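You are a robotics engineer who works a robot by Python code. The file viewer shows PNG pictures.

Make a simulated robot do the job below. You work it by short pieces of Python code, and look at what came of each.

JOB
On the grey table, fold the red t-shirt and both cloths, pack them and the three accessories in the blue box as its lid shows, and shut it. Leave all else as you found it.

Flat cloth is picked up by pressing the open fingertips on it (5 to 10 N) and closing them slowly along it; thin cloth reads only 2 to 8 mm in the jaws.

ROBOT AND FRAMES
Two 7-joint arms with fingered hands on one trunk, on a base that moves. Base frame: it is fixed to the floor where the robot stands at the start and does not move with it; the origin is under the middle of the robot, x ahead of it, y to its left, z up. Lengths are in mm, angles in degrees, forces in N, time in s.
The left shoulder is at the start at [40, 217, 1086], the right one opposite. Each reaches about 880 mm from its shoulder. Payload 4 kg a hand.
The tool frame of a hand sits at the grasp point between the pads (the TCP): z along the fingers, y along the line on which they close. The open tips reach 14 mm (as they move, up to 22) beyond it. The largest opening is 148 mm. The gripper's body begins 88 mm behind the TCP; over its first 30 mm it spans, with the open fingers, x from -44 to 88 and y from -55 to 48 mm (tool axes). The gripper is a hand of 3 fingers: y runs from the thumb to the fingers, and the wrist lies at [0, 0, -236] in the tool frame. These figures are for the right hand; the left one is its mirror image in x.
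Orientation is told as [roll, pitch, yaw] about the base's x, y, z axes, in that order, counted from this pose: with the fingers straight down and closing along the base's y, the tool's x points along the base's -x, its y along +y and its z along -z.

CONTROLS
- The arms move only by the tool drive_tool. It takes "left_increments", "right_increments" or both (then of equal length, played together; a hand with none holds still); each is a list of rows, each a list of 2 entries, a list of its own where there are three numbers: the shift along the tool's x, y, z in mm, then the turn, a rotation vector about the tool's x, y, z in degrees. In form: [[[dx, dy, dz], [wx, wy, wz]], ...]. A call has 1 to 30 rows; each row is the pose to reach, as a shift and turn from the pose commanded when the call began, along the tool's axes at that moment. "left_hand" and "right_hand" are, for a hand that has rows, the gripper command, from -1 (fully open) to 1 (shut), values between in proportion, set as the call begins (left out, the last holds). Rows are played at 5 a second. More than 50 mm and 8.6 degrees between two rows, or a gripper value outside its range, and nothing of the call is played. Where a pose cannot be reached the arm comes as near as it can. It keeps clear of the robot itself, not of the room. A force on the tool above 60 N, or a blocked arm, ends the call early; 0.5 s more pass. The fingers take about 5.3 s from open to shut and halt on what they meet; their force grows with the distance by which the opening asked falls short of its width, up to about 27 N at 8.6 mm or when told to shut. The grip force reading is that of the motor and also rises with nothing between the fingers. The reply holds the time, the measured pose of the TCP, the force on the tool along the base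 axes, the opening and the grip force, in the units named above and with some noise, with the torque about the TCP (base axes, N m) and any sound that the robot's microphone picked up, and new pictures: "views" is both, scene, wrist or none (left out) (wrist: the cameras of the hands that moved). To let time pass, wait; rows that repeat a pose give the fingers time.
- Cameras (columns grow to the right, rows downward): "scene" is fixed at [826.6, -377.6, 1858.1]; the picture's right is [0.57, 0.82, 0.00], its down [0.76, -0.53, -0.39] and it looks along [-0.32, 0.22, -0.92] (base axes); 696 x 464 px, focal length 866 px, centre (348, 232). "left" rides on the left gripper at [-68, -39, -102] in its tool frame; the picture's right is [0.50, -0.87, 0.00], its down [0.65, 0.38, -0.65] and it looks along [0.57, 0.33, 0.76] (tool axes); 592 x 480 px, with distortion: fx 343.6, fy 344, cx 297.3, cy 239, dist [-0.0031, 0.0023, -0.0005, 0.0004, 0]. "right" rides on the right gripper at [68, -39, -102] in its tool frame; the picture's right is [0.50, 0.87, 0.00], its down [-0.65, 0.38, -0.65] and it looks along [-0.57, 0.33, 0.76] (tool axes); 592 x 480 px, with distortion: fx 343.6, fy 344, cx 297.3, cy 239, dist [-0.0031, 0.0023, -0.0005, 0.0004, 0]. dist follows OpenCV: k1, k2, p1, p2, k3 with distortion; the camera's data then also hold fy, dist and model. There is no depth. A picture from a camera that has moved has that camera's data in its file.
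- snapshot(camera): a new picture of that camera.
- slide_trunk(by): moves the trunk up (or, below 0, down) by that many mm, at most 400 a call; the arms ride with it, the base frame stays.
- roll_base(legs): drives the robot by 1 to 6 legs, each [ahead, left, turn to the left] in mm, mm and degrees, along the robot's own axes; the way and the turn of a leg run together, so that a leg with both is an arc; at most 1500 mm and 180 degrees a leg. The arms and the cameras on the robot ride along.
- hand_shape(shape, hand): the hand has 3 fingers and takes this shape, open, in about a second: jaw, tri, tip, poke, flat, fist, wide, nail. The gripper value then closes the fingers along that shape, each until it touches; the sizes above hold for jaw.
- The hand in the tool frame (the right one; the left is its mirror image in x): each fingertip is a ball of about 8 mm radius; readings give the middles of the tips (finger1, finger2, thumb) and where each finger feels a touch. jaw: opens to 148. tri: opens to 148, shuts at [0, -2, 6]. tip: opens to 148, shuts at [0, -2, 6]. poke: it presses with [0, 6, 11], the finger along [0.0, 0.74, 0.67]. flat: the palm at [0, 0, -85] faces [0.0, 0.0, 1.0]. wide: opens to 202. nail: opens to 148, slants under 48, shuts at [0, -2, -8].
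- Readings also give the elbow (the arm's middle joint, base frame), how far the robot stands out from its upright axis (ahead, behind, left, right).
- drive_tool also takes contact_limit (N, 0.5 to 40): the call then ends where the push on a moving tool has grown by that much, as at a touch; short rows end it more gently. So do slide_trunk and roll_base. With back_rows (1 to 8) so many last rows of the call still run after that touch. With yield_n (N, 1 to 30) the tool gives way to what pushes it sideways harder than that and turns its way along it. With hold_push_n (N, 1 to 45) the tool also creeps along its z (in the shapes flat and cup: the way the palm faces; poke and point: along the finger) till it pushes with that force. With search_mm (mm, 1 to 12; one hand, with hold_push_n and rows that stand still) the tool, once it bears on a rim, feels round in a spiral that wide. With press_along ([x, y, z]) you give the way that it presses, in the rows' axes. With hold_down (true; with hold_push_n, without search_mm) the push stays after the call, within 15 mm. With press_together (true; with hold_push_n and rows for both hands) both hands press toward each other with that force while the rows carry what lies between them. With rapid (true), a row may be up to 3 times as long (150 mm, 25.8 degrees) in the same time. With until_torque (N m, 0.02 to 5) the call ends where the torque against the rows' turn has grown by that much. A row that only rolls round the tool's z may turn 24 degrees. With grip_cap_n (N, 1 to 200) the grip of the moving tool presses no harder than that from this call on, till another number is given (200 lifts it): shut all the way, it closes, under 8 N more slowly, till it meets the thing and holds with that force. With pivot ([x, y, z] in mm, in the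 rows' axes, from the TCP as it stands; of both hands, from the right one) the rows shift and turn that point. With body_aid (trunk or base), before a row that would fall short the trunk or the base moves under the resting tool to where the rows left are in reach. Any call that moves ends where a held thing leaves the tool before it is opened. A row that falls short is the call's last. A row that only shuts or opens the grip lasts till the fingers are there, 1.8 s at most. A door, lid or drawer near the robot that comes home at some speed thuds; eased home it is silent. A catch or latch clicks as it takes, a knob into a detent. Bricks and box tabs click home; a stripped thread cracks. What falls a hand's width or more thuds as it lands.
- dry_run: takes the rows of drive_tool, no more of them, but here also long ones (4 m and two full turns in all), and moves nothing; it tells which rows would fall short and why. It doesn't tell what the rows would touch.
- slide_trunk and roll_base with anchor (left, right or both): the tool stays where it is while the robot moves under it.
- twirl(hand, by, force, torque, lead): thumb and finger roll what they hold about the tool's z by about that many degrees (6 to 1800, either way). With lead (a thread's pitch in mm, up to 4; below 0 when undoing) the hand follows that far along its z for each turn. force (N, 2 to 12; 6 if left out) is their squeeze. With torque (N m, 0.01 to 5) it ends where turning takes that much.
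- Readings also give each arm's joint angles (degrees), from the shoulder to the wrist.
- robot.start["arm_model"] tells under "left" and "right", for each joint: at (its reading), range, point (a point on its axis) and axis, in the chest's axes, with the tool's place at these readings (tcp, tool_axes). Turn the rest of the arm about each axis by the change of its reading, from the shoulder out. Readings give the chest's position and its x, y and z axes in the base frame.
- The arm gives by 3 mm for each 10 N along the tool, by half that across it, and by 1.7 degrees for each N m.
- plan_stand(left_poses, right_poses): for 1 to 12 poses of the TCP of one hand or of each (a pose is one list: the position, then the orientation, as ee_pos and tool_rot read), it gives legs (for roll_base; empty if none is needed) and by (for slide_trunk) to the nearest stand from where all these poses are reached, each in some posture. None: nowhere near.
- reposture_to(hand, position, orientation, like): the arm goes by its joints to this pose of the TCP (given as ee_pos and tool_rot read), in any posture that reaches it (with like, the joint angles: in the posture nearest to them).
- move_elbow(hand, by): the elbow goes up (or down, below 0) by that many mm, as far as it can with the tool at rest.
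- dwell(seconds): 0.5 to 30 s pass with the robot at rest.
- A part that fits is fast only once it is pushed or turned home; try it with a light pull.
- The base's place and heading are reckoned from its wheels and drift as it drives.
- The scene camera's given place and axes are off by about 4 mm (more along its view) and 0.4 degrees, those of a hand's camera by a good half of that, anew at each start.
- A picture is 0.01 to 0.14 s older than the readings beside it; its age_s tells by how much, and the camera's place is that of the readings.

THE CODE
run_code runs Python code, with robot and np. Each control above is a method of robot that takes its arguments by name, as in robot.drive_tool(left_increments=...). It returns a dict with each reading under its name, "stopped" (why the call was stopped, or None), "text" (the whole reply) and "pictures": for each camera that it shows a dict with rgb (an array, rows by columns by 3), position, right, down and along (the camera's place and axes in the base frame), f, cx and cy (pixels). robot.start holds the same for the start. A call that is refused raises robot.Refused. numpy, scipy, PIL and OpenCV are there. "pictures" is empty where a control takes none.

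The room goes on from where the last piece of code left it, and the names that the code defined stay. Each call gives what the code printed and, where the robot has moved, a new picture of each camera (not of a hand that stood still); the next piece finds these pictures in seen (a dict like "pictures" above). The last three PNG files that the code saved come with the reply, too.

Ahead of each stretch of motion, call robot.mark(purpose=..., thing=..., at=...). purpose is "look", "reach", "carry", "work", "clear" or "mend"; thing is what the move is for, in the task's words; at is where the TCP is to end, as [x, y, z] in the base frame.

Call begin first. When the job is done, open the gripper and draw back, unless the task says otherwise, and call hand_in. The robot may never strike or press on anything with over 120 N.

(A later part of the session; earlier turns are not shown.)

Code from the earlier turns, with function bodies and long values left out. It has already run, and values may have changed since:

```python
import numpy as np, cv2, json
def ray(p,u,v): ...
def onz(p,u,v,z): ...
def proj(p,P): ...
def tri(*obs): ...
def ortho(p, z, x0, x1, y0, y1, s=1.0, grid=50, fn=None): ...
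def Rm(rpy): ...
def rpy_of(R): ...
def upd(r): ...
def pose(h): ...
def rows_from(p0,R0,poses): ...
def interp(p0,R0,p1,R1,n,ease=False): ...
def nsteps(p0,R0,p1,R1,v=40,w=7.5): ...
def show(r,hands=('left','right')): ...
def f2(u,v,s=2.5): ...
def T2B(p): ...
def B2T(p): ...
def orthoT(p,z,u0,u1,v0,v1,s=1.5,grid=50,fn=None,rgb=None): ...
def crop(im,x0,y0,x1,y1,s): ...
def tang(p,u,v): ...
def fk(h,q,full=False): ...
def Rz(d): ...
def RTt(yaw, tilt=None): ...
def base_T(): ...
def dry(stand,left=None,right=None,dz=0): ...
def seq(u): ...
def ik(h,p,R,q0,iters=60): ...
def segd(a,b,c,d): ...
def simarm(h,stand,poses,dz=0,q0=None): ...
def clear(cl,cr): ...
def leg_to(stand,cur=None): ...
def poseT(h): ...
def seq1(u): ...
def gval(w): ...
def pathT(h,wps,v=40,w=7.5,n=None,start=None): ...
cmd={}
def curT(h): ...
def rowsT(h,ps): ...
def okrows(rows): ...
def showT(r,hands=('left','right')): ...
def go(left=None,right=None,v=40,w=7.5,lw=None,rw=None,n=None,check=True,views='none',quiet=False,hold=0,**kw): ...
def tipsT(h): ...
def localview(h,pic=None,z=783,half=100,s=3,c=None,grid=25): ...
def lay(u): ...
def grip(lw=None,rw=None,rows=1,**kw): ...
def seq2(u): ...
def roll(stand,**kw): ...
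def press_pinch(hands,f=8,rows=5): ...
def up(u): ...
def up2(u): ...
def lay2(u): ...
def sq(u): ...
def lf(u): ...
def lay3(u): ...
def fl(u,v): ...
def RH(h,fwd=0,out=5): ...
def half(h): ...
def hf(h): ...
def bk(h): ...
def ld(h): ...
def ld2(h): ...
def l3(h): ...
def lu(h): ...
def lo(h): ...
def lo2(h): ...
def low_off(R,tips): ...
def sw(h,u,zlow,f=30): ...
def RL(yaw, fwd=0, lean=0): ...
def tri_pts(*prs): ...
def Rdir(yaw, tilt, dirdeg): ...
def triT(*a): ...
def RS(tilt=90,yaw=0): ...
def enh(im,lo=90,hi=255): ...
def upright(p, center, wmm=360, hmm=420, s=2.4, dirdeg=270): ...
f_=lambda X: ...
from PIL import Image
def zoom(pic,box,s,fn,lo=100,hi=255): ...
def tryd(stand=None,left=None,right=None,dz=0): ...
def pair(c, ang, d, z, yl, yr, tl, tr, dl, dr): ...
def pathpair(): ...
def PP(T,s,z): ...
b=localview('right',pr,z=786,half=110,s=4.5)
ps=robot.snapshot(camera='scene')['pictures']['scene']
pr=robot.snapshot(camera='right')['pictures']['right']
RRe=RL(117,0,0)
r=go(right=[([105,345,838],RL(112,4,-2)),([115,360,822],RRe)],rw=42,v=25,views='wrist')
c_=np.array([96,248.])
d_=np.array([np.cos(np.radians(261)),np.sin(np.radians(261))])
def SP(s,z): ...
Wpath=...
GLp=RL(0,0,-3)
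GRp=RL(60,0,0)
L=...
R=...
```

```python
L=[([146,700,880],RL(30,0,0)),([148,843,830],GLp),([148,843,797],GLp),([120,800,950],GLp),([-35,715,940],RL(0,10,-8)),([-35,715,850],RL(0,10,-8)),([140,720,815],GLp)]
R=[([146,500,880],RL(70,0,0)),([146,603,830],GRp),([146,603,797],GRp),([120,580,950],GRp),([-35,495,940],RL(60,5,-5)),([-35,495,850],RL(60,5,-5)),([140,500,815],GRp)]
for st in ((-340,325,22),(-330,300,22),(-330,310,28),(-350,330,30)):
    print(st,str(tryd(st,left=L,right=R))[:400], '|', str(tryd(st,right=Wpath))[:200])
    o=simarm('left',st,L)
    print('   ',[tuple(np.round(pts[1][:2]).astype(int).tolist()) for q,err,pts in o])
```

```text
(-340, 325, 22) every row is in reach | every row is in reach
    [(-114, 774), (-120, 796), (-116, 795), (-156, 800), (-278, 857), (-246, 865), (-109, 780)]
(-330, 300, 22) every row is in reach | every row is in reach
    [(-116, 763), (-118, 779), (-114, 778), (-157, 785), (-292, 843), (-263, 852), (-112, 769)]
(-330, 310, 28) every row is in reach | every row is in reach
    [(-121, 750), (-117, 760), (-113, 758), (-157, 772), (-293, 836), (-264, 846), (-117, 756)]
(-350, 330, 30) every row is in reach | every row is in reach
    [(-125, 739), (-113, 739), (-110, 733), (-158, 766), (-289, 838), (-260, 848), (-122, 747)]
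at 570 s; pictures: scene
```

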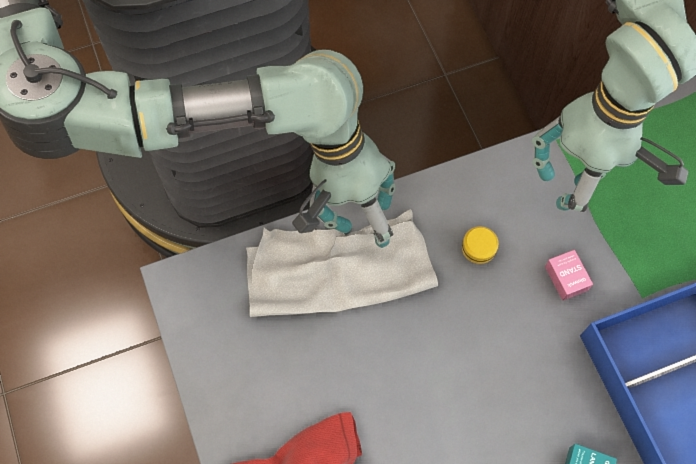

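```python
robot.mark(purpose='reach', thing='white cloth', at=T2B([115,360,822]).tolist())
r=roll((-335,310,26),anchor='both')
print(base_T(), poseT('left')[0], poseT('right')[0], r['stopped'])
cmd.pop('left',None); cmd.pop('right',None)
r=go(left=[([140,590,915],RL(45,2,6)),([140,640,910],RL(35,0,3))],right=[([105,345,838],RL(112,4,-2)),([115,360,822],RRe)],rw=42,v=25,views='both')
pr=r['pictures']['right']; ps=r['pictures']['scene']
b=localview('right',pr,z=785,half=90,s=5); Image.fromarray(b).save('o.png')
```

```text
t 574.1 stopped: None
  left [137.2 529.  919.1] [-7.8  7.  60. ] F [ 0.4  0.1 -0.9] w 32.1 g 0.0 q [ 111.   18. -114.   82.  -84.   81.  -19.] elb [-120.  704. 1207.]
  right [ 75.5 301.5 850.1] [-17.5  -6.9  99.8] F [ 0.9  1.4 -2.4] w 47.5 g 0.1 q [  93.   41.  -97.  138. -143.  102.   80.] elb [ 114.    6. 1102.]
base [-358.5  282.8   21.8]
[-358.5  282.8   21.8] [137.2 529.  919.1] [ 75.5 301.5 850.1] None
t 575.7 stopped: None
  left [139.9 640.8 910.2] [-2.4  1.6 34.9] F [ 0.3 -0.5 -0.1] w 32.1 g 0.1 q [ 111.   20. -121.   71.  -87.   89.  -62.] elb [-131.  720. 1203.]
  right [115.  360.6 822.1] [  0.    0.  117.2] F [ 0.5  0.5 -2. ] w 41.0 g 0.1 q [  93.   29.  -99.  107. -120.   98.   42.] elb [ 125.   83. 1101.]
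at 576 s; pictures: scene, right, left, o.png
```

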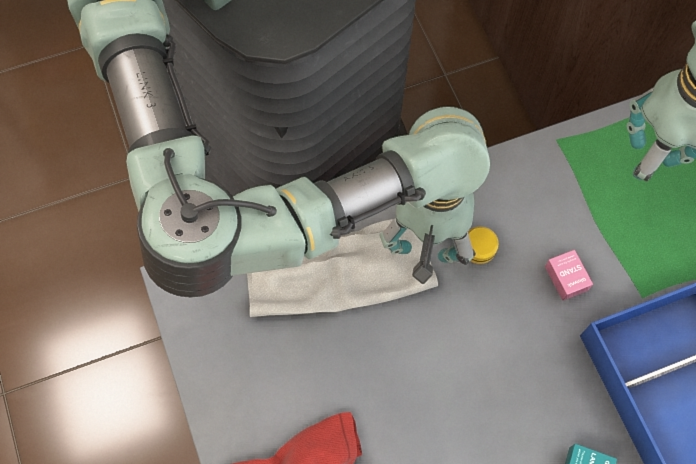

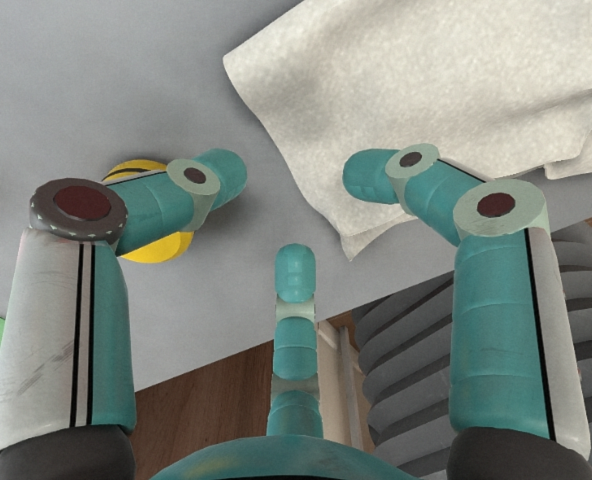

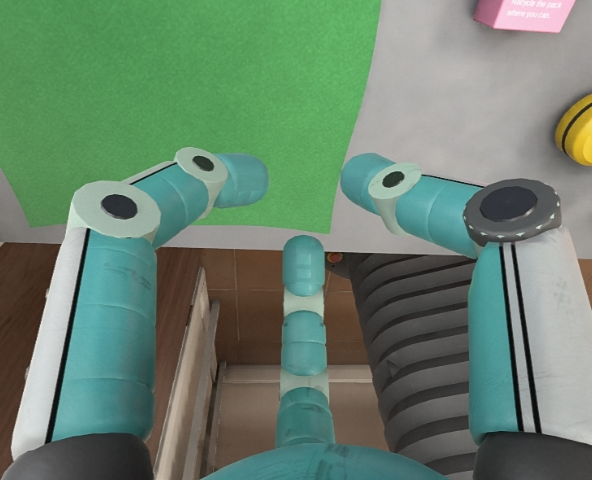

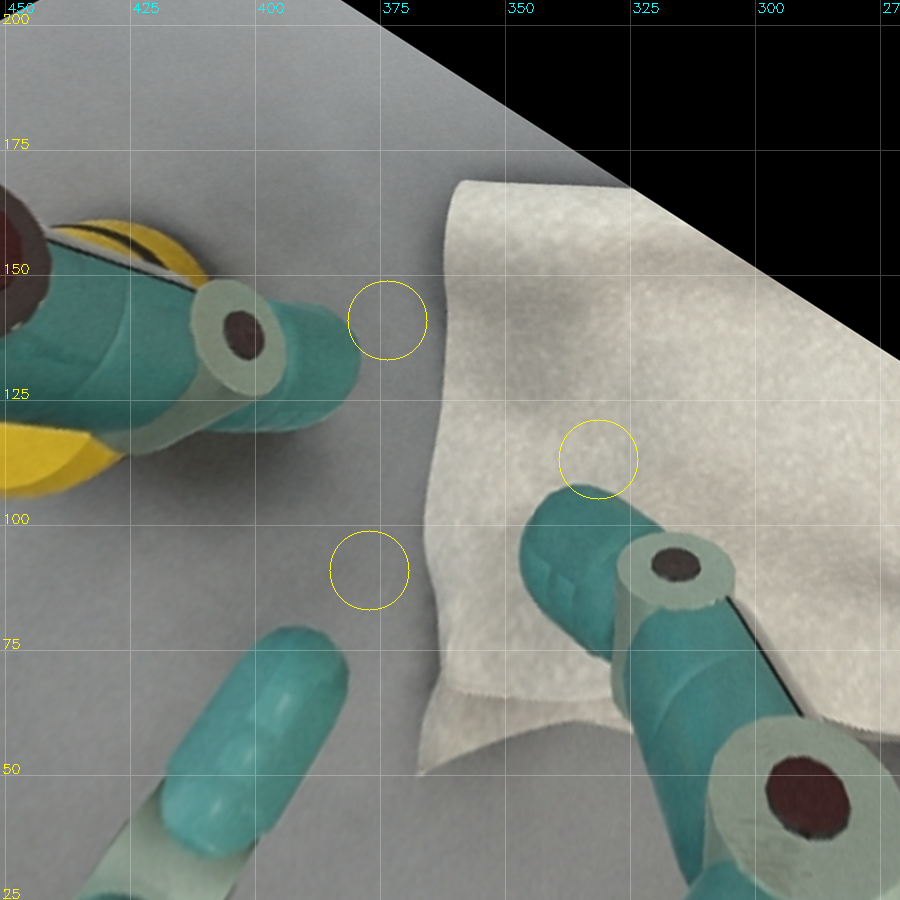

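```python
print(str(tryd(right=Wpath[1:]))[:400])
r=go(right=[([114,356,803],RRe)],v=15,quiet=True)
robot.mark(purpose='work', thing='white cloth', at=T2B(SP(104,820)).tolist())
r=press_pinch(['right'],f=7,rows=4)
r=go(right=[(SP(-98,825),Rdir(117,2,261)),(SP(-80,855),Rdir(117,6,261))],v=18,views='both')
print(r['right_fingertips'])
ps=r['pictures']['scene']; pr=r['pictures']['right']
pl=robot.snapshot(camera='left')['pictures']['left']
```

```text
every row is in reach
t 577.8 stopped: None
  right [113.5 356.7 794.9] [ -0.1   0.  117.1] F [ 1.4 -0.5  8.8] w 41.9 g 0.1 q [  90.   29. -100.  107. -123.   96.   44.] elb [ 126.   81. 1083.]
t 580.9 stopped: None
  right [114.5 357.7 795.8] [ -0.2  -0.1 117.1] F [1.7 1.9 7.3] w 0.0 g 26.9 q [  90.   29. -100.  107. -123.   96.   44.] elb [ 126.   81. 1084.]
[[[10.9, 7.2, 3.7], [-5.3, 5.3, 7.2], [-0.2, -2.2, 5.6]]]
t 582.7 stopped: None
  right [107.6 326.  851.8] [ -3.2  -4.8 116.9] F [ 0.7 -0.  -2.4] w 0.0 g 26.9 q [  94.   38.  -96.  117. -120.   96.   44.] elb [ 118.   22. 1109.]
[[10.9, 7.2, 3.7], [-5.3, 5.3, 7.2], [-0.2, -2.2, 5.6]]
at 583 s; pictures: scene, right
```

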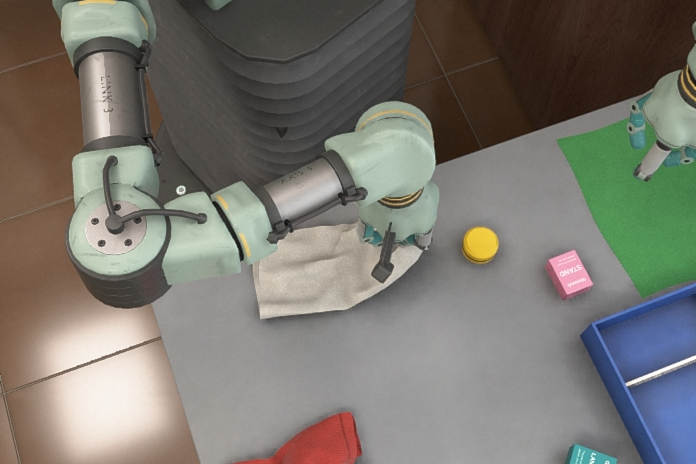

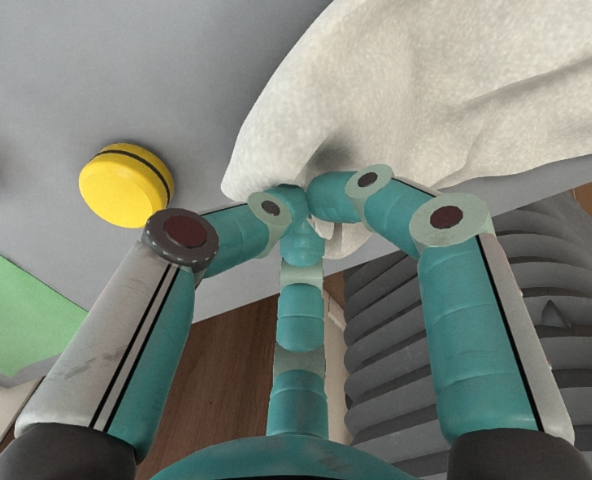

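```python
c_=np.array([98,262.])
r=go(right=[(SP(-42,884),Rdir(116,15,261)),(SP(0,890),Rdir(115,27,261)),(SP(48,877),Rdir(114,42,261))],v=18,views='both')
ps=r['pictures']['scene']; pr=r['pictures']['right']
im=orthoT(ps,786,-20,220,90,420,3.5,25,fn='s.png')
```

```text
t 585.8 stopped: None
  right [ 89.6 214.2 873.7] [-25.8 -34.2 121.7] F [ 1.2 -0.2 -3. ] w 0.0 g 27.1 q [  75.   82.  -82.  136. -107.   52.   37.] elb [ -34. -204. 1073.]
at 586 s; pictures: scene, right, s.png
```

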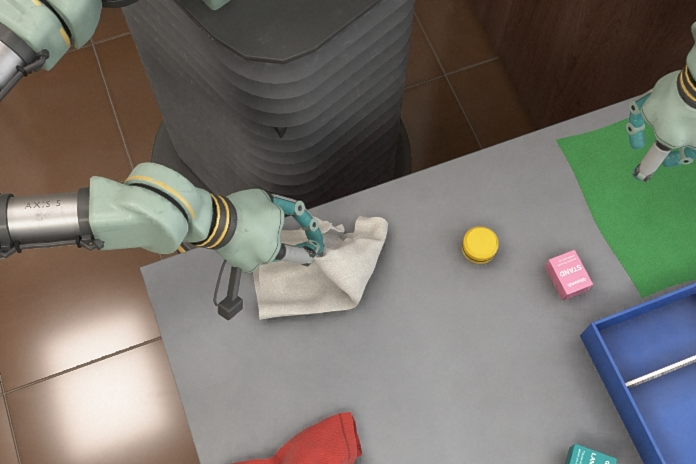

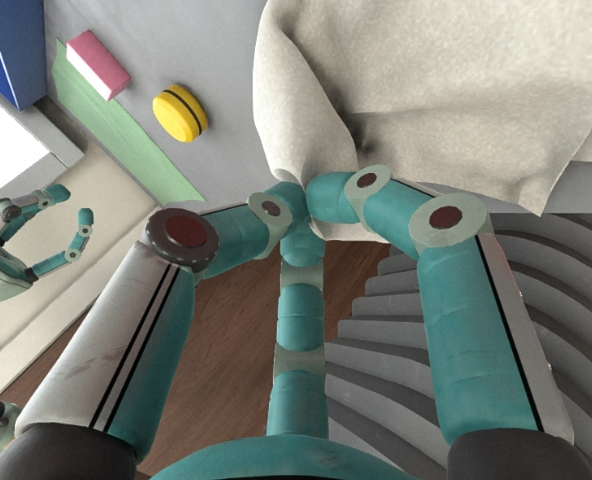

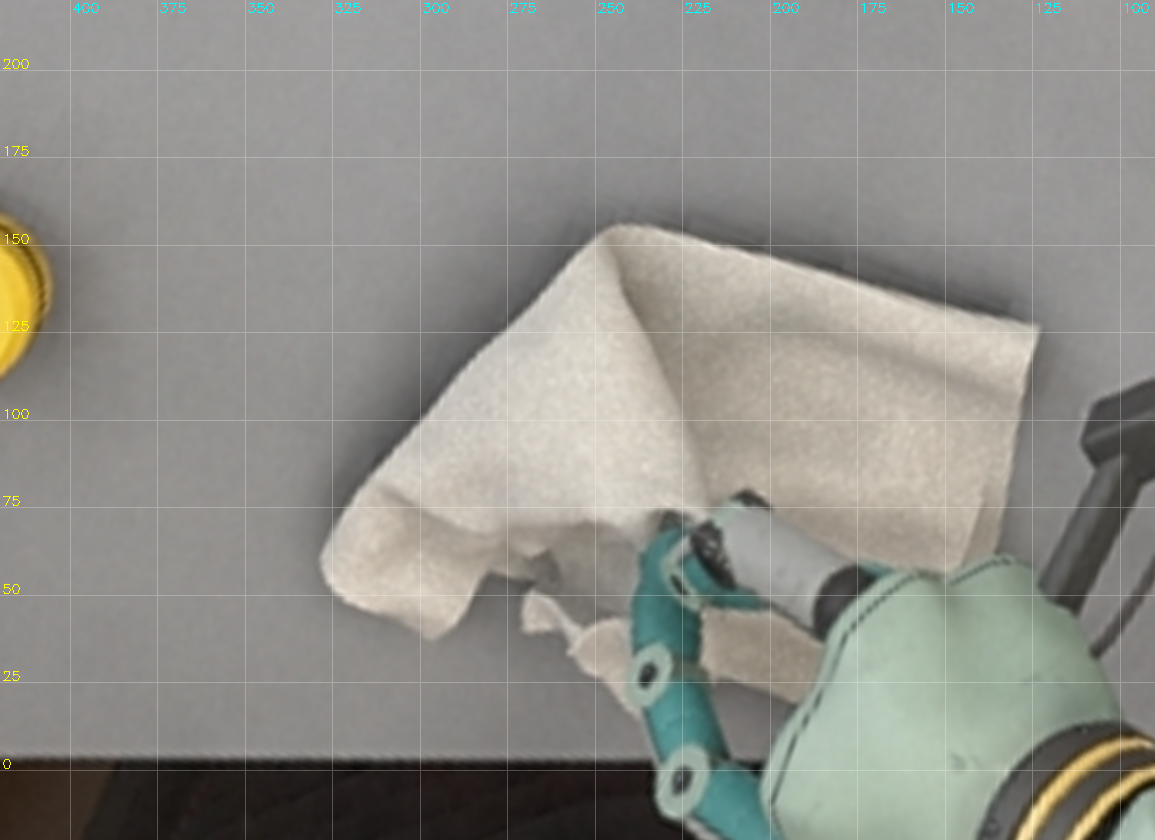

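```python
zoom(ps,(240,195,410,335),8,'s.png',90)
zoom(pr,(220,0,592,280),3.7,'r.png',100)
```

```text
at 586 s; pictures: s.png, r.png
```

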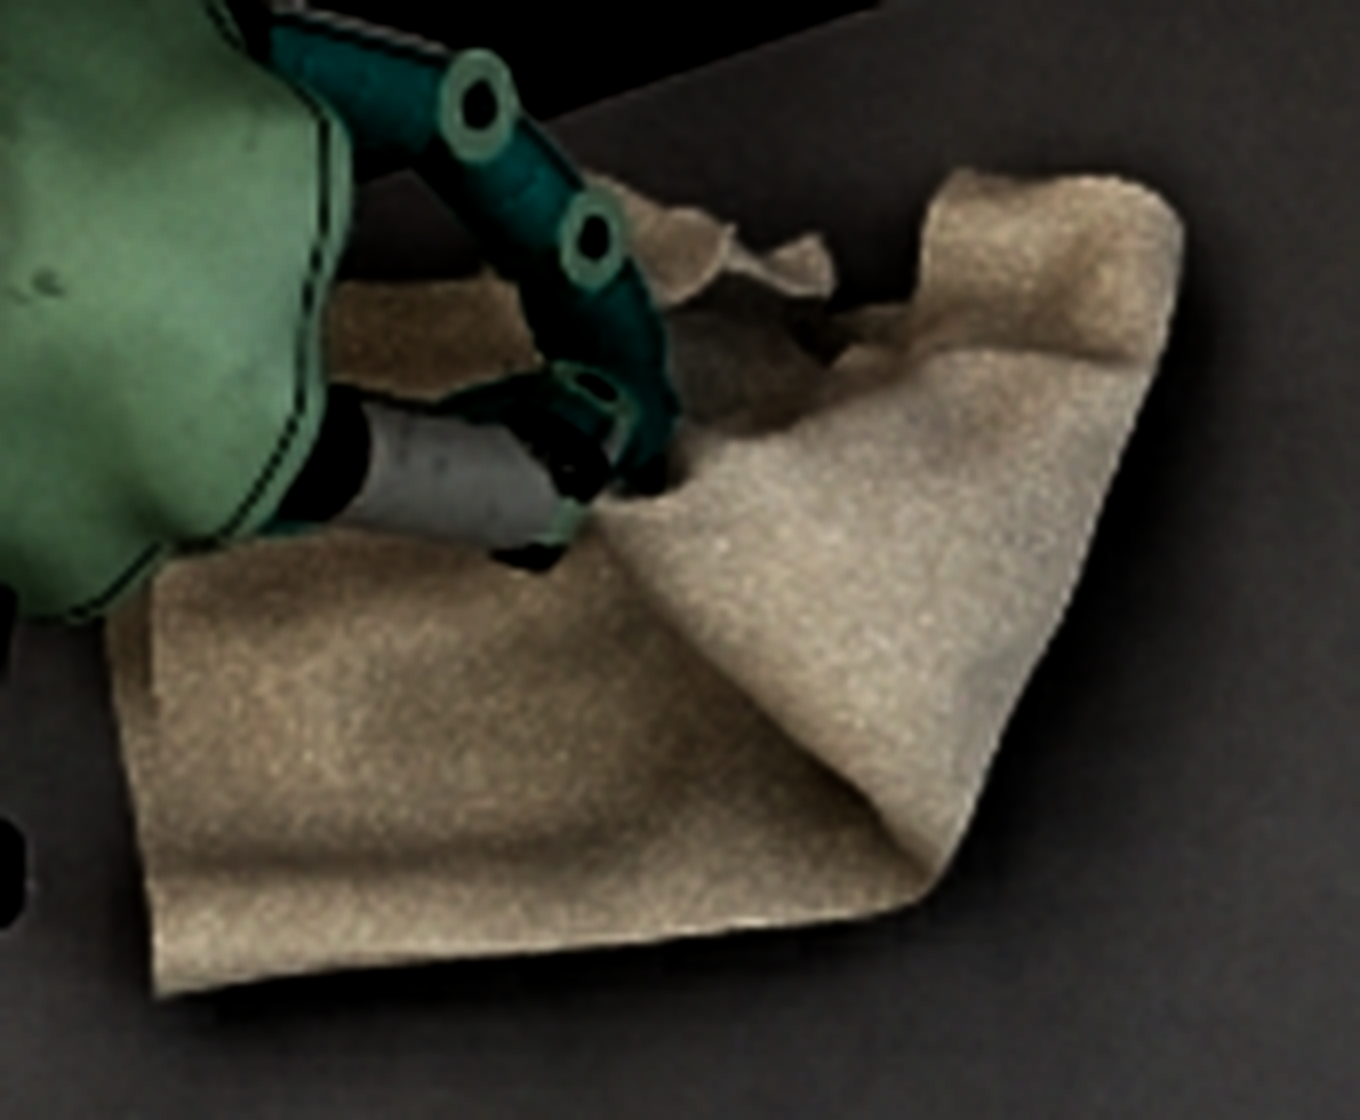

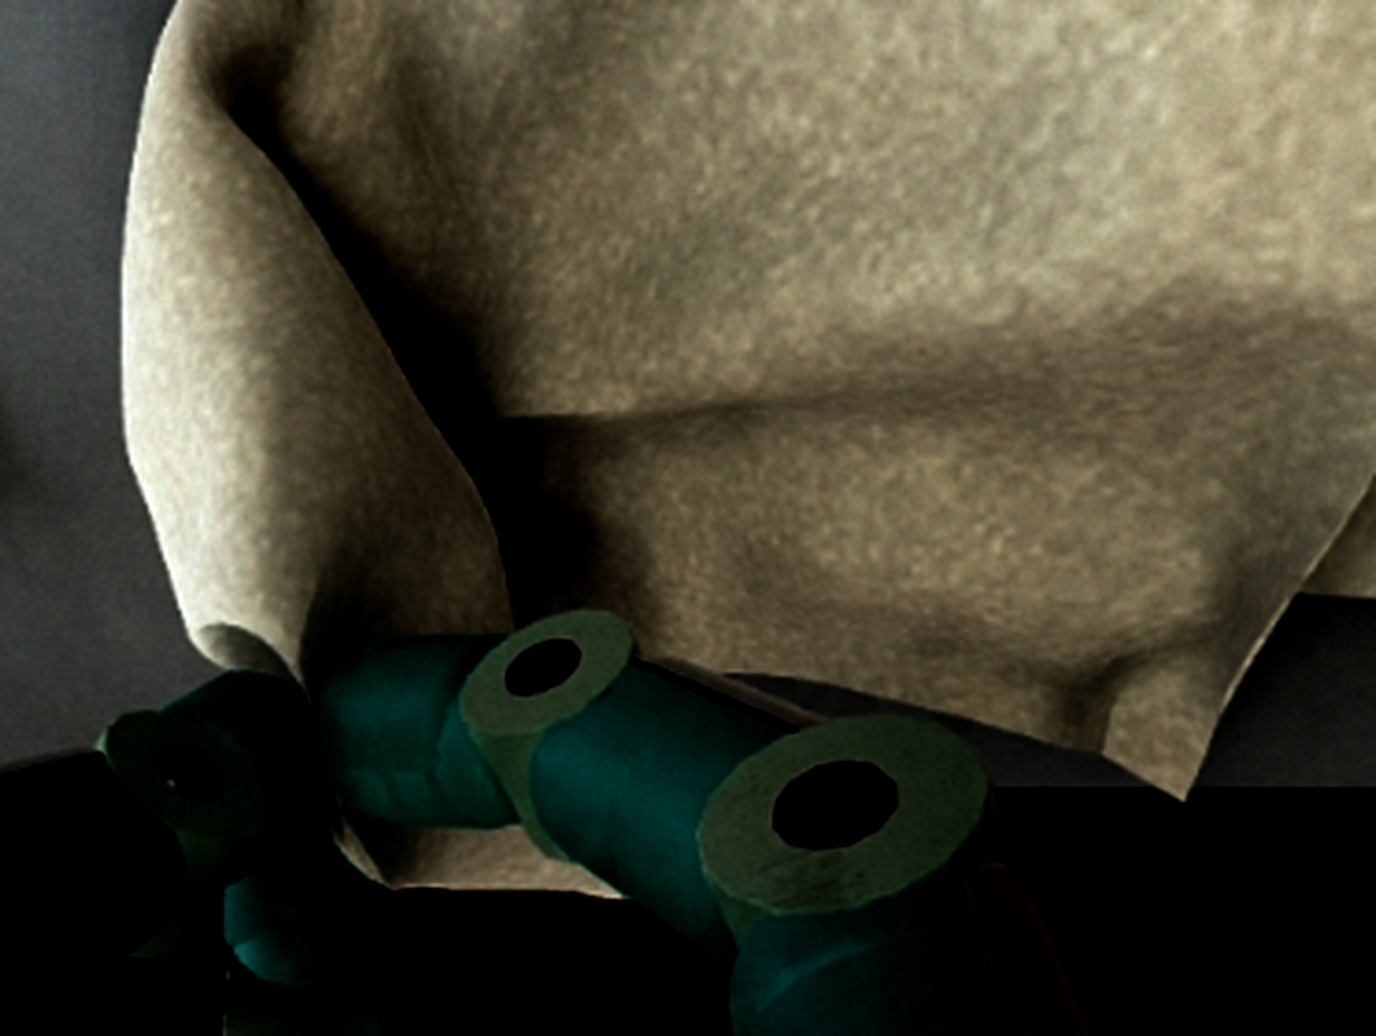

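```python
robot.mark(purpose='work', thing='white cloth', at=T2B([98,148,822]).tolist())
r=go(right=[([97,175,850],Rdir(113,50,261)),([98,148,824],Rdir(112,53,261))],left=[([100,520,900],RL(55,0,5)),([60,400,880],RL(80,0,8))],v=35,views='both')
ps=r['pictures']['scene']; pr=r['pictures']['right']; pl=r['pictures']['left']
im=orthoT(ps,788,-20,220,90,420,3.5,25,fn='s.png')
```

```text
t 588.2 stopped: None
  left [ 59.9 399.8 879.3] [-1.4  7.7 79.8] F [ 0.1 -0.4 -0.2] w 32.1 g 0.1 q [ 110.    8. -111.  100.  -89.   73.   31.] elb [ -89.  654. 1205.]
  right [ 96.5 147.4 820.9] [-34.1 -43.1 125.7] F [ 1.1 -0.  -3.9] w 0.0 g 26.9 q [ 62.  93. -91. 126. -65.  27.  -8.] elb [ -92. -237. 1084.]
at 588 s; pictures: scene, right, left, s.png
```

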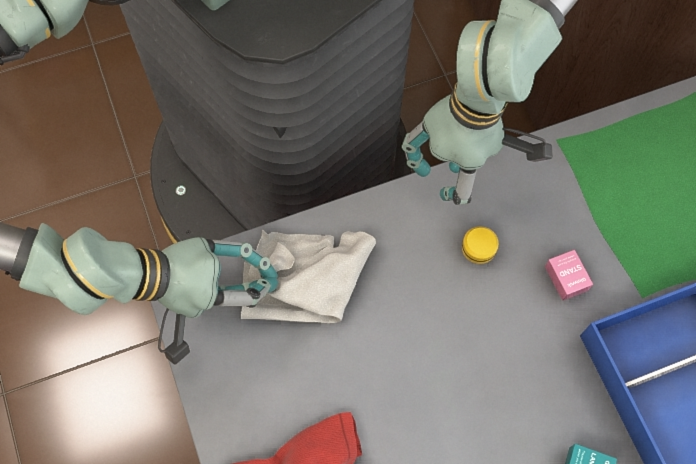

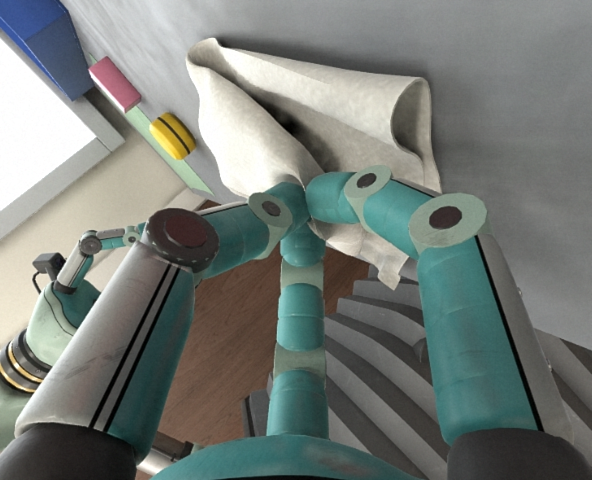

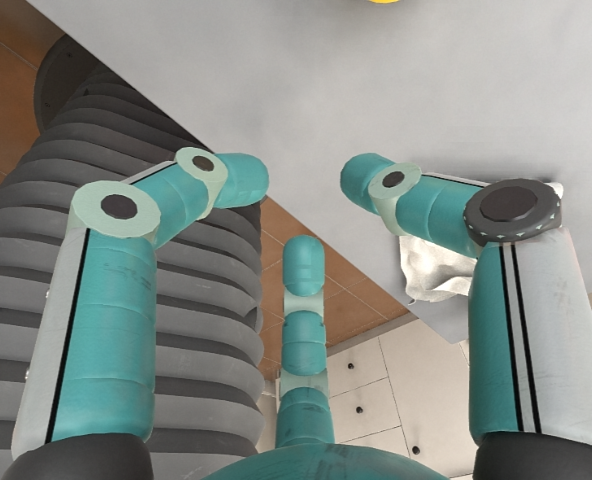

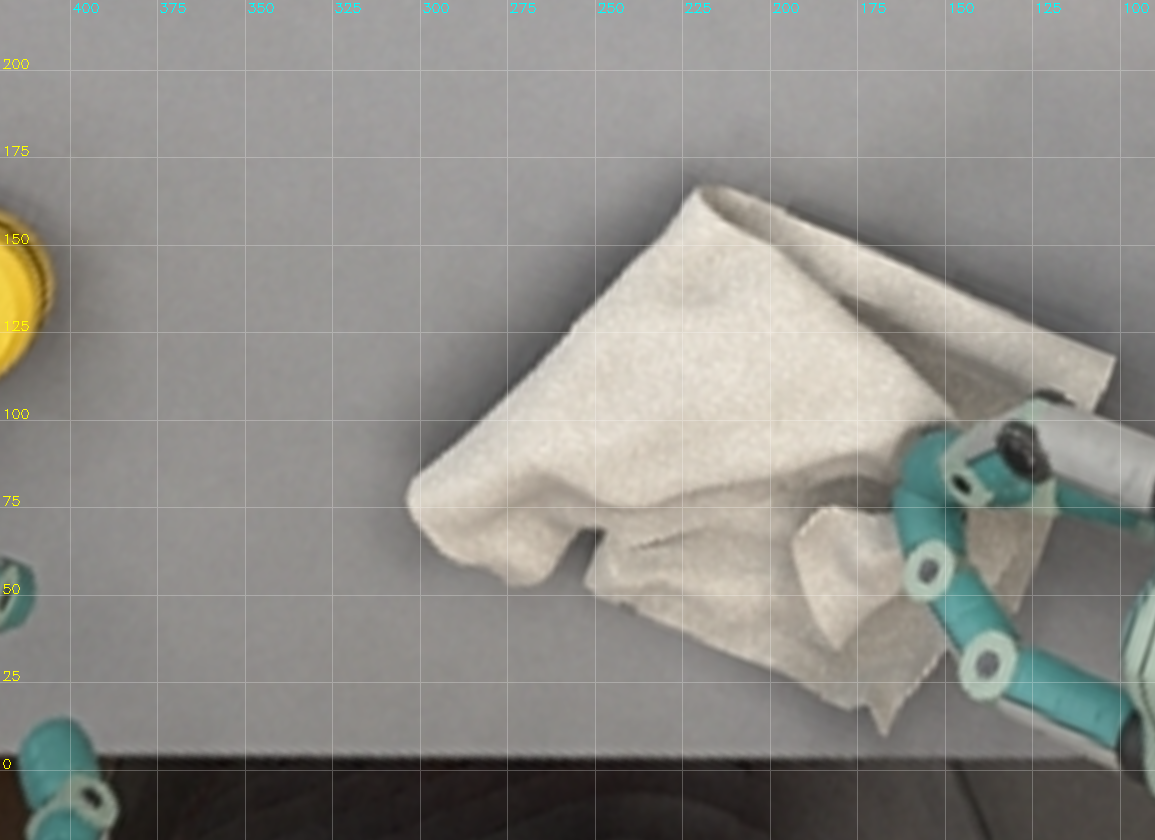

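```python
Rw=Rdir(108,50,255)
r=go(right=[([110,137,820],Rw)],v=10,quiet=True)
robot.mark(purpose='clear', thing='white cloth', at=T2B([70,70,890]).tolist())
r=go(right=[([110,137,824],Rw)],rw=34,hold=3,v=10,quiet=True)
r=go(right=[([104,112,850],Rw),([80,80,890],Rdir(100,28,255))],v=25,views='both')
ps=r['pictures']['scene']; pr=r['pictures']['right']
im=orthoT(ps,790,-20,220,60,360,4,25,fn='s.png')
im=orthoT(pr,790,-20,220,60,360,4,25,fn='o.png')
```

```text
t 592.3 stopped: None
  right [ 78.   79.4 887.5] [-12.7 -24.9 102.4] F [ 1.1 -0.3 -3.2] w 35.4 g 0.1 q [  67.   99.  -68.  135. -100.   71.   28.] elb [-124. -248. 1112.]
at 592 s; pictures: scene, right, s.png, o.png
```

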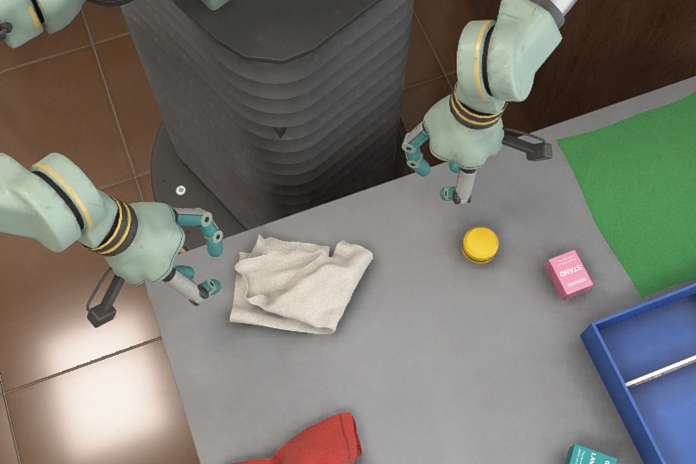

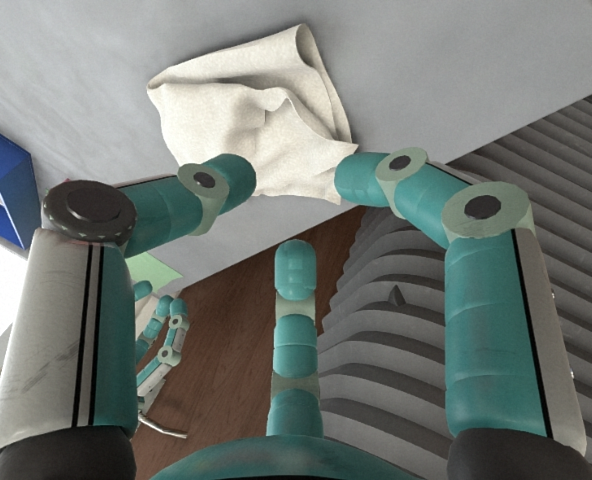

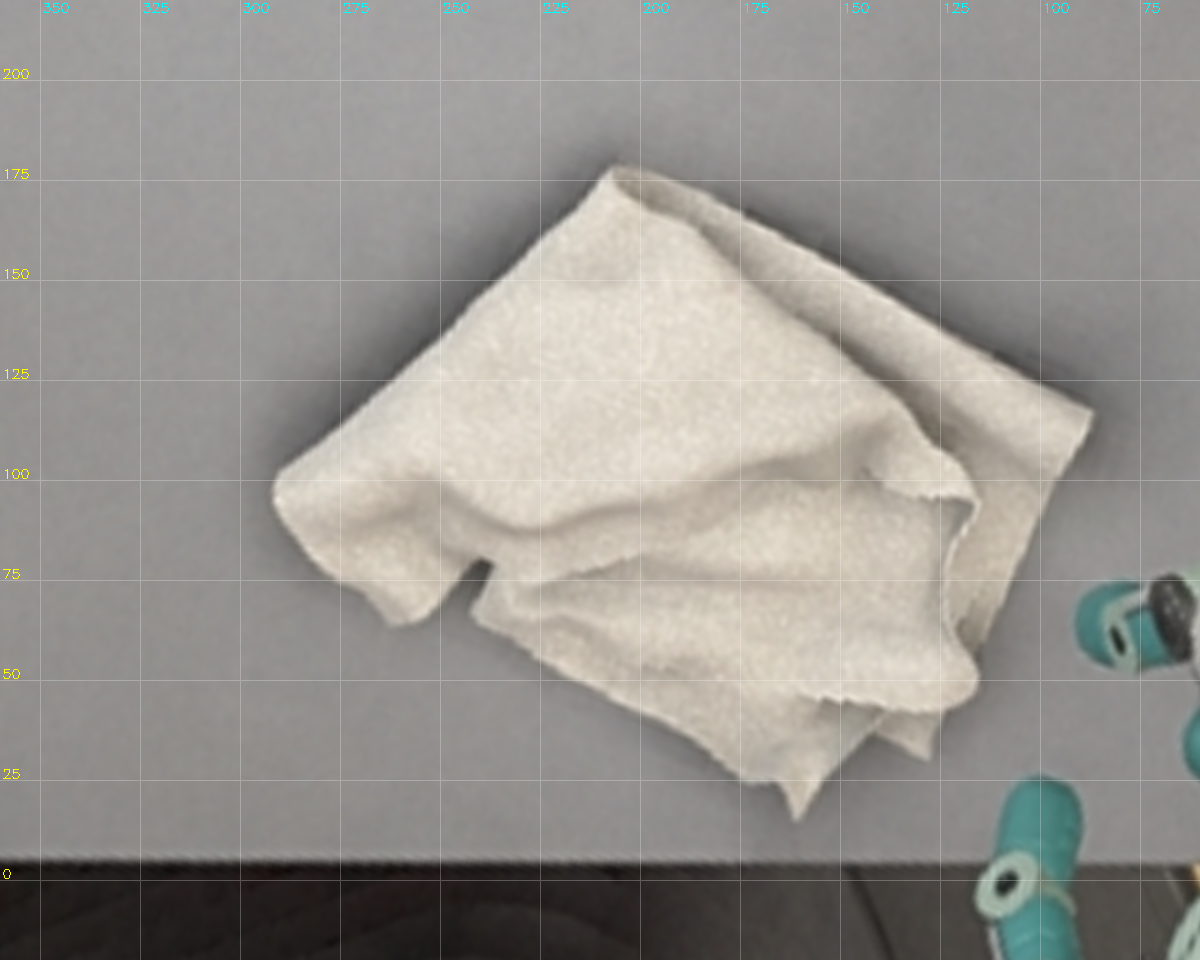

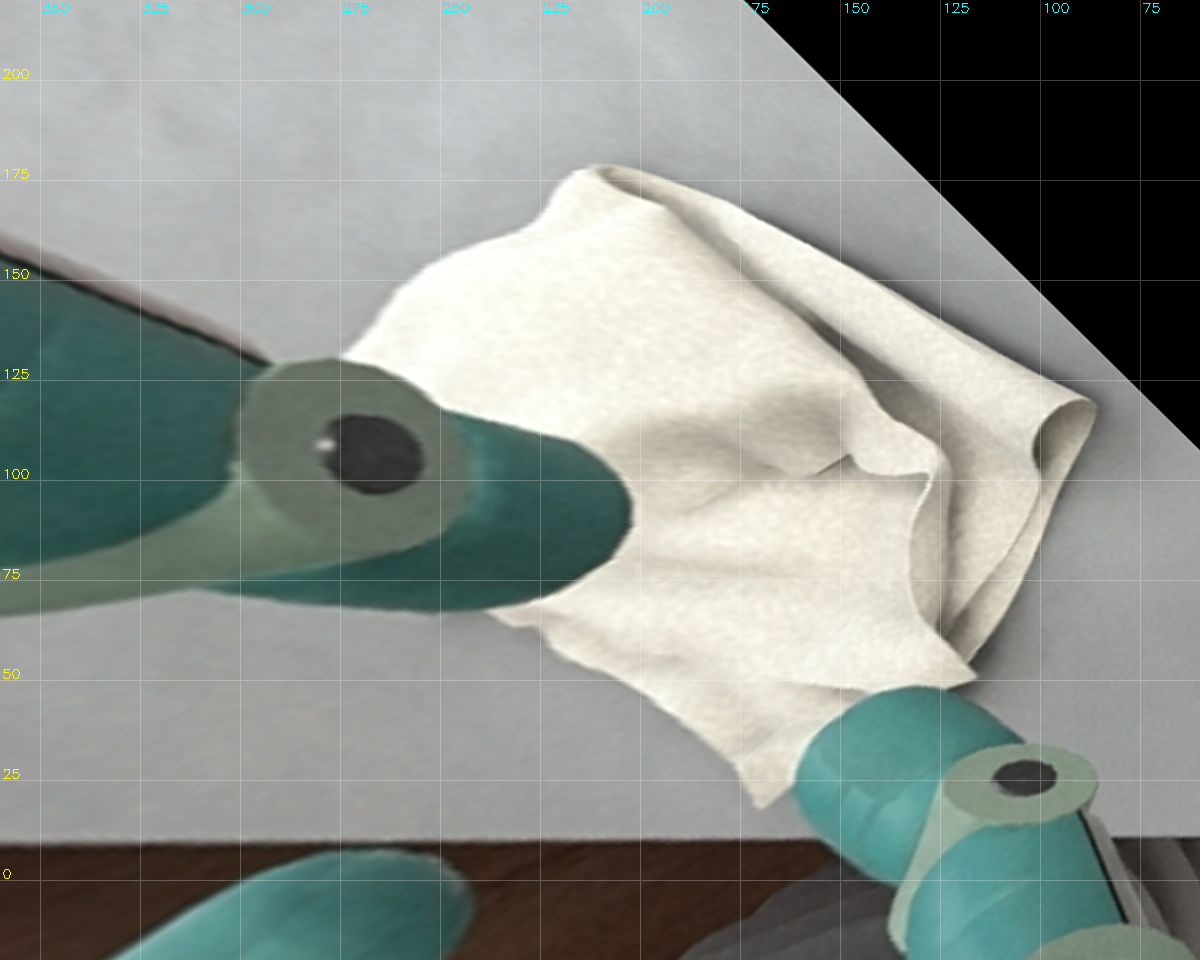

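```python
robot.mark(purpose='reach', thing='white cloth', at=T2B([70,240,835]).tolist())
r=go(right=[([62,170,875],Rdir(80,12,255)),([58,236,850],RL(66,0,0))],left=[([100,520,900],RL(60,0,5)),([130,640,900],RL(40,0,3))],v=35,views='both')
ps=r['pictures']['scene']; pr=r['pictures']['right']
b=localview('right',pr,z=790,half=80,s=7,c=(85,235)); Image.fromarray(enh(b,60,255)).save('o.png')
```

```text
t 595.4 stopped: None
  left [130.2 640.7 899.9] [-2.2  2.  39.8] F [ 0.7 -1.1 -1.5] w 32.1 g 0.0 q [ 111.   22. -120.   75.  -88.   88.  -54.] elb [-136.  728. 1199.]
  right [ 57.2 236.3 846.6] [ 0.1  0.3 66. ] F [ 1.6 -0.  -1.6] w 35.4 g 0.1 q [  78.   48.  -76.  132. -136.  124.   86.] elb [  97.  -36. 1042.]
at 595 s; pictures: scene, right, left, o.png
```

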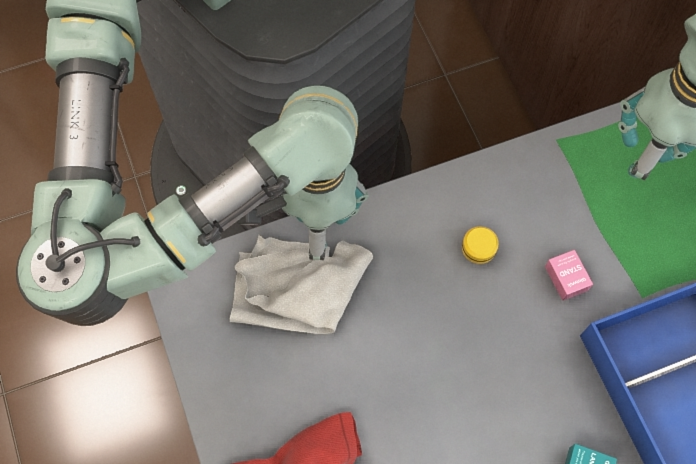

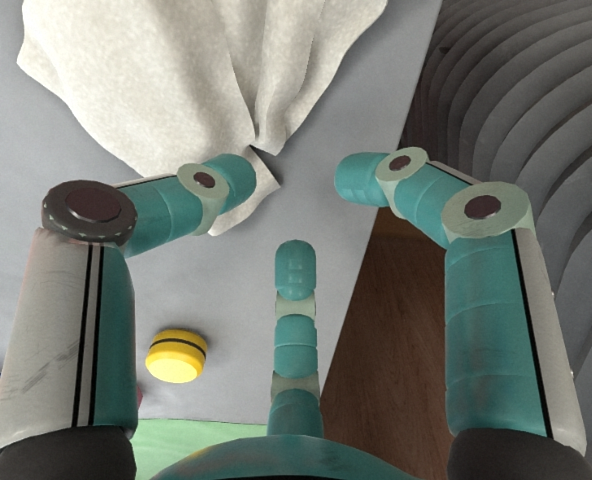

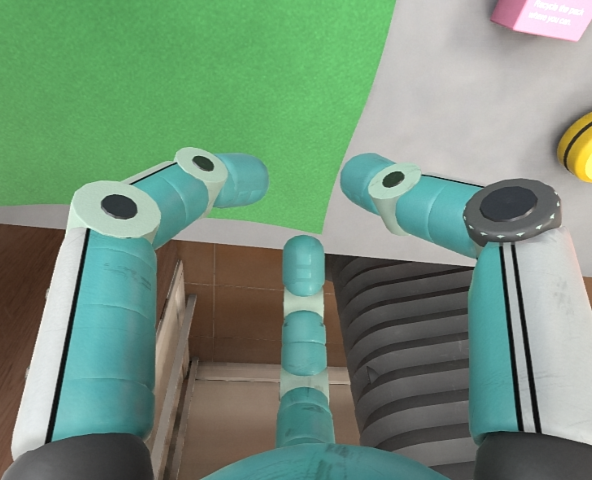

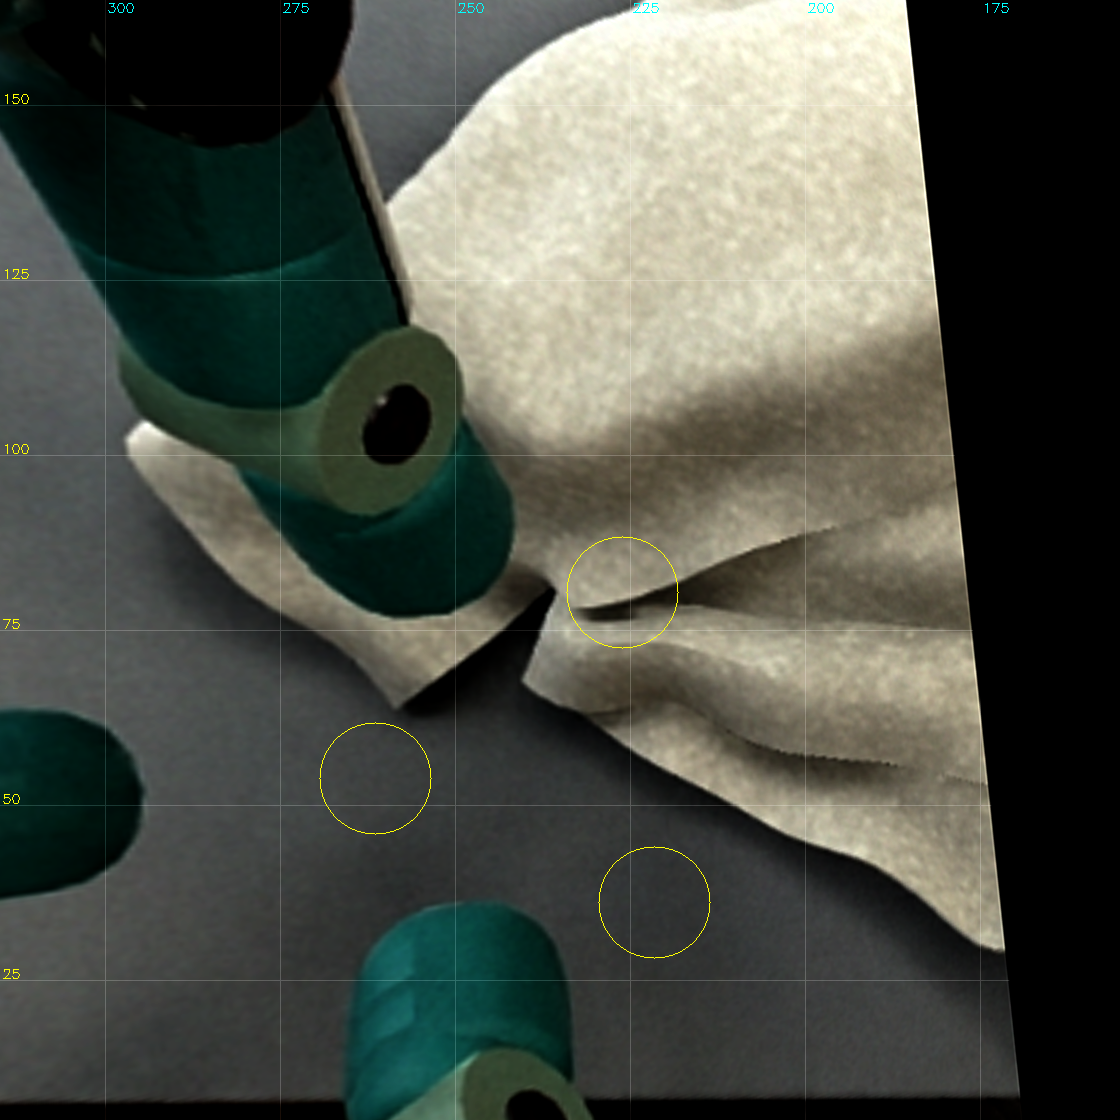

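```python
Rp=RL(70,0,0)
path=[([75,258,822],Rdir(71,2,250)),([66,228,848],Rdir(76,8,250)),([56,190,852],Rdir(82,14,250)),([46,160,835],Rdir(87,20,250))]
print(str(tryd(right=[([75,262,820],Rp),([75,262,797],Rp)]+path))[:400])
r=go(right=[([72,258,830],Rp),([75,262,818],Rp)],rw=30,v=14,quiet=True)
r=go(right=[([75,262,803],Rp)],v=15,quiet=True)
robot.mark(purpose='work', thing='white cloth', at=T2B([42,146,815]).tolist())
r=press_pinch(['right'],f=6,rows=4)
r=go(right=path,v=16,views='both')
print(r['right_fingertips'])
ps=r['pictures']['scene']; pr=r['pictures']['right']
im=orthoT(ps,790,-20,220,60,360,4,25,fn='s.png')
```

```text
right hand would fall short: row 6 (row 6: joint 4 at its end (1 is at the shoulder); short by 21.0 mm and 5.0 degrees; the last pose is in reach with the trunk moved by 50.0 mm; with body_aid the robot looks for a place from which the rows are in reach)
t 598.5 stopped: None
  right [ 74.9 261.8 795.3] [-0.1  0.2 69.7] F [ 2.3 -1.1  7.5] w 29.7 g 0.1 q [  73.   44.  -80.  126. -141.  118.   83.] elb [  99.  -16. 1013.]
t 601.1 stopped: None
  right [ 74.2 262.1 795.2] [ 0.2  0.3 69.8] F [0.6 1.  3.2] w 1.4 g 27.1 q [  73.   44.  -80.  126. -140.  118.   83.] elb [  99.  -16. 1013.]
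[[[4.5, 2.5, 6.7], [-5.8, 0.6, 5.9], [0.0, -7.5, 3.7]]]
Traceback (most recent call last):
  File "code219", line 9, in <module>
    r=go(right=path,v=16,views='both')
  File "code16", line 45, in go
    if 'fall short' in t: raise RuntimeError('DRY: '+t)
                          ^^^^^^^^^^^^^^^^^^^^^^^^^^^^^
RuntimeError: DRY: right hand would fall short: row 10, 11 (row 10: joint 4 at its end (1 is at the shoulder); short by 11.0 mm and 2.0 degrees; the last pose is in reach with the trunk moved by 50.0 mm; with body_aid the robot looks for a place from which the rows are in reach)
right fingertips at the last pose, as now bent (base frame): [[419.0, -230.0, 826.0], [422.0, -222.0, 829.0], [428.0, -230.0, 831.0]]
at 601 s; pictures: scene, right
```

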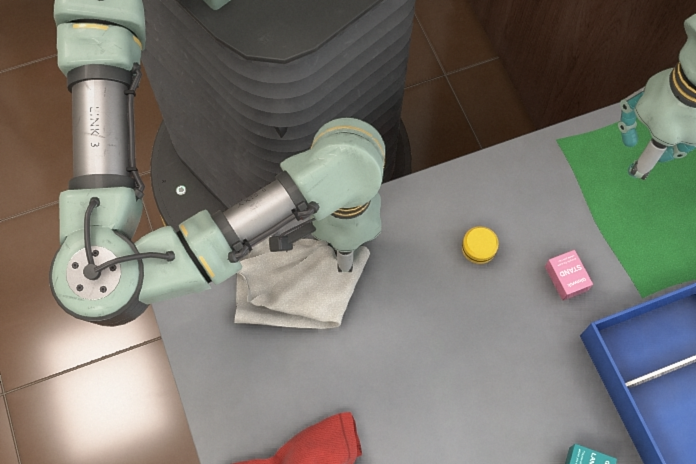

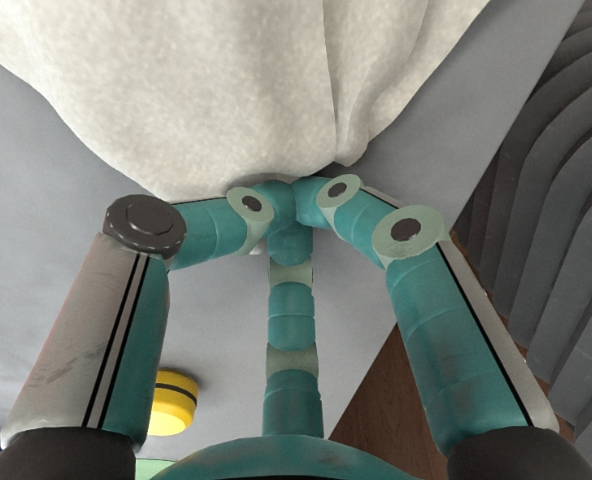

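```python
for dd,t in ((290,22),(300,22),(310,22)):
    path=[([75,258,822],Rdir(71,2,dd)),([66,228,848],Rdir(76,9,dd)),([56,190,852],Rdir(82,16,dd)),([46,160,835],Rdir(87,t,dd))]
    o=str(tryd(right=path+[([40,145,812],Rdir(88,t,dd))])); print(dd,o[:200])
    if 'every' in o: break
r=go(right=path,v=16,views='both')
print(r['right_fingertips'])
ps=r['pictures']['scene']; pr=r['pictures']['right']
im=orthoT(ps,790,-20,220,60,360,4,25,fn='s.png')
```

```text
290 every row is in reach
t 603.9 stopped: None
  right [ 45.9 159.3 832.5] [  9.  -20.2  85.4] F [ 0.7  0.7 -2.2] w 0.0 g 18.8 q [  59.   77.  -63.  134. -111.   88.   53.] elb [ -18. -189. 1046.]
[[7.8, 4.1, 6.6], [-6.6, 4.9, 6.7], [-0.4, -7.8, 5.8]]
at 604 s; pictures: scene, right, s.png
```

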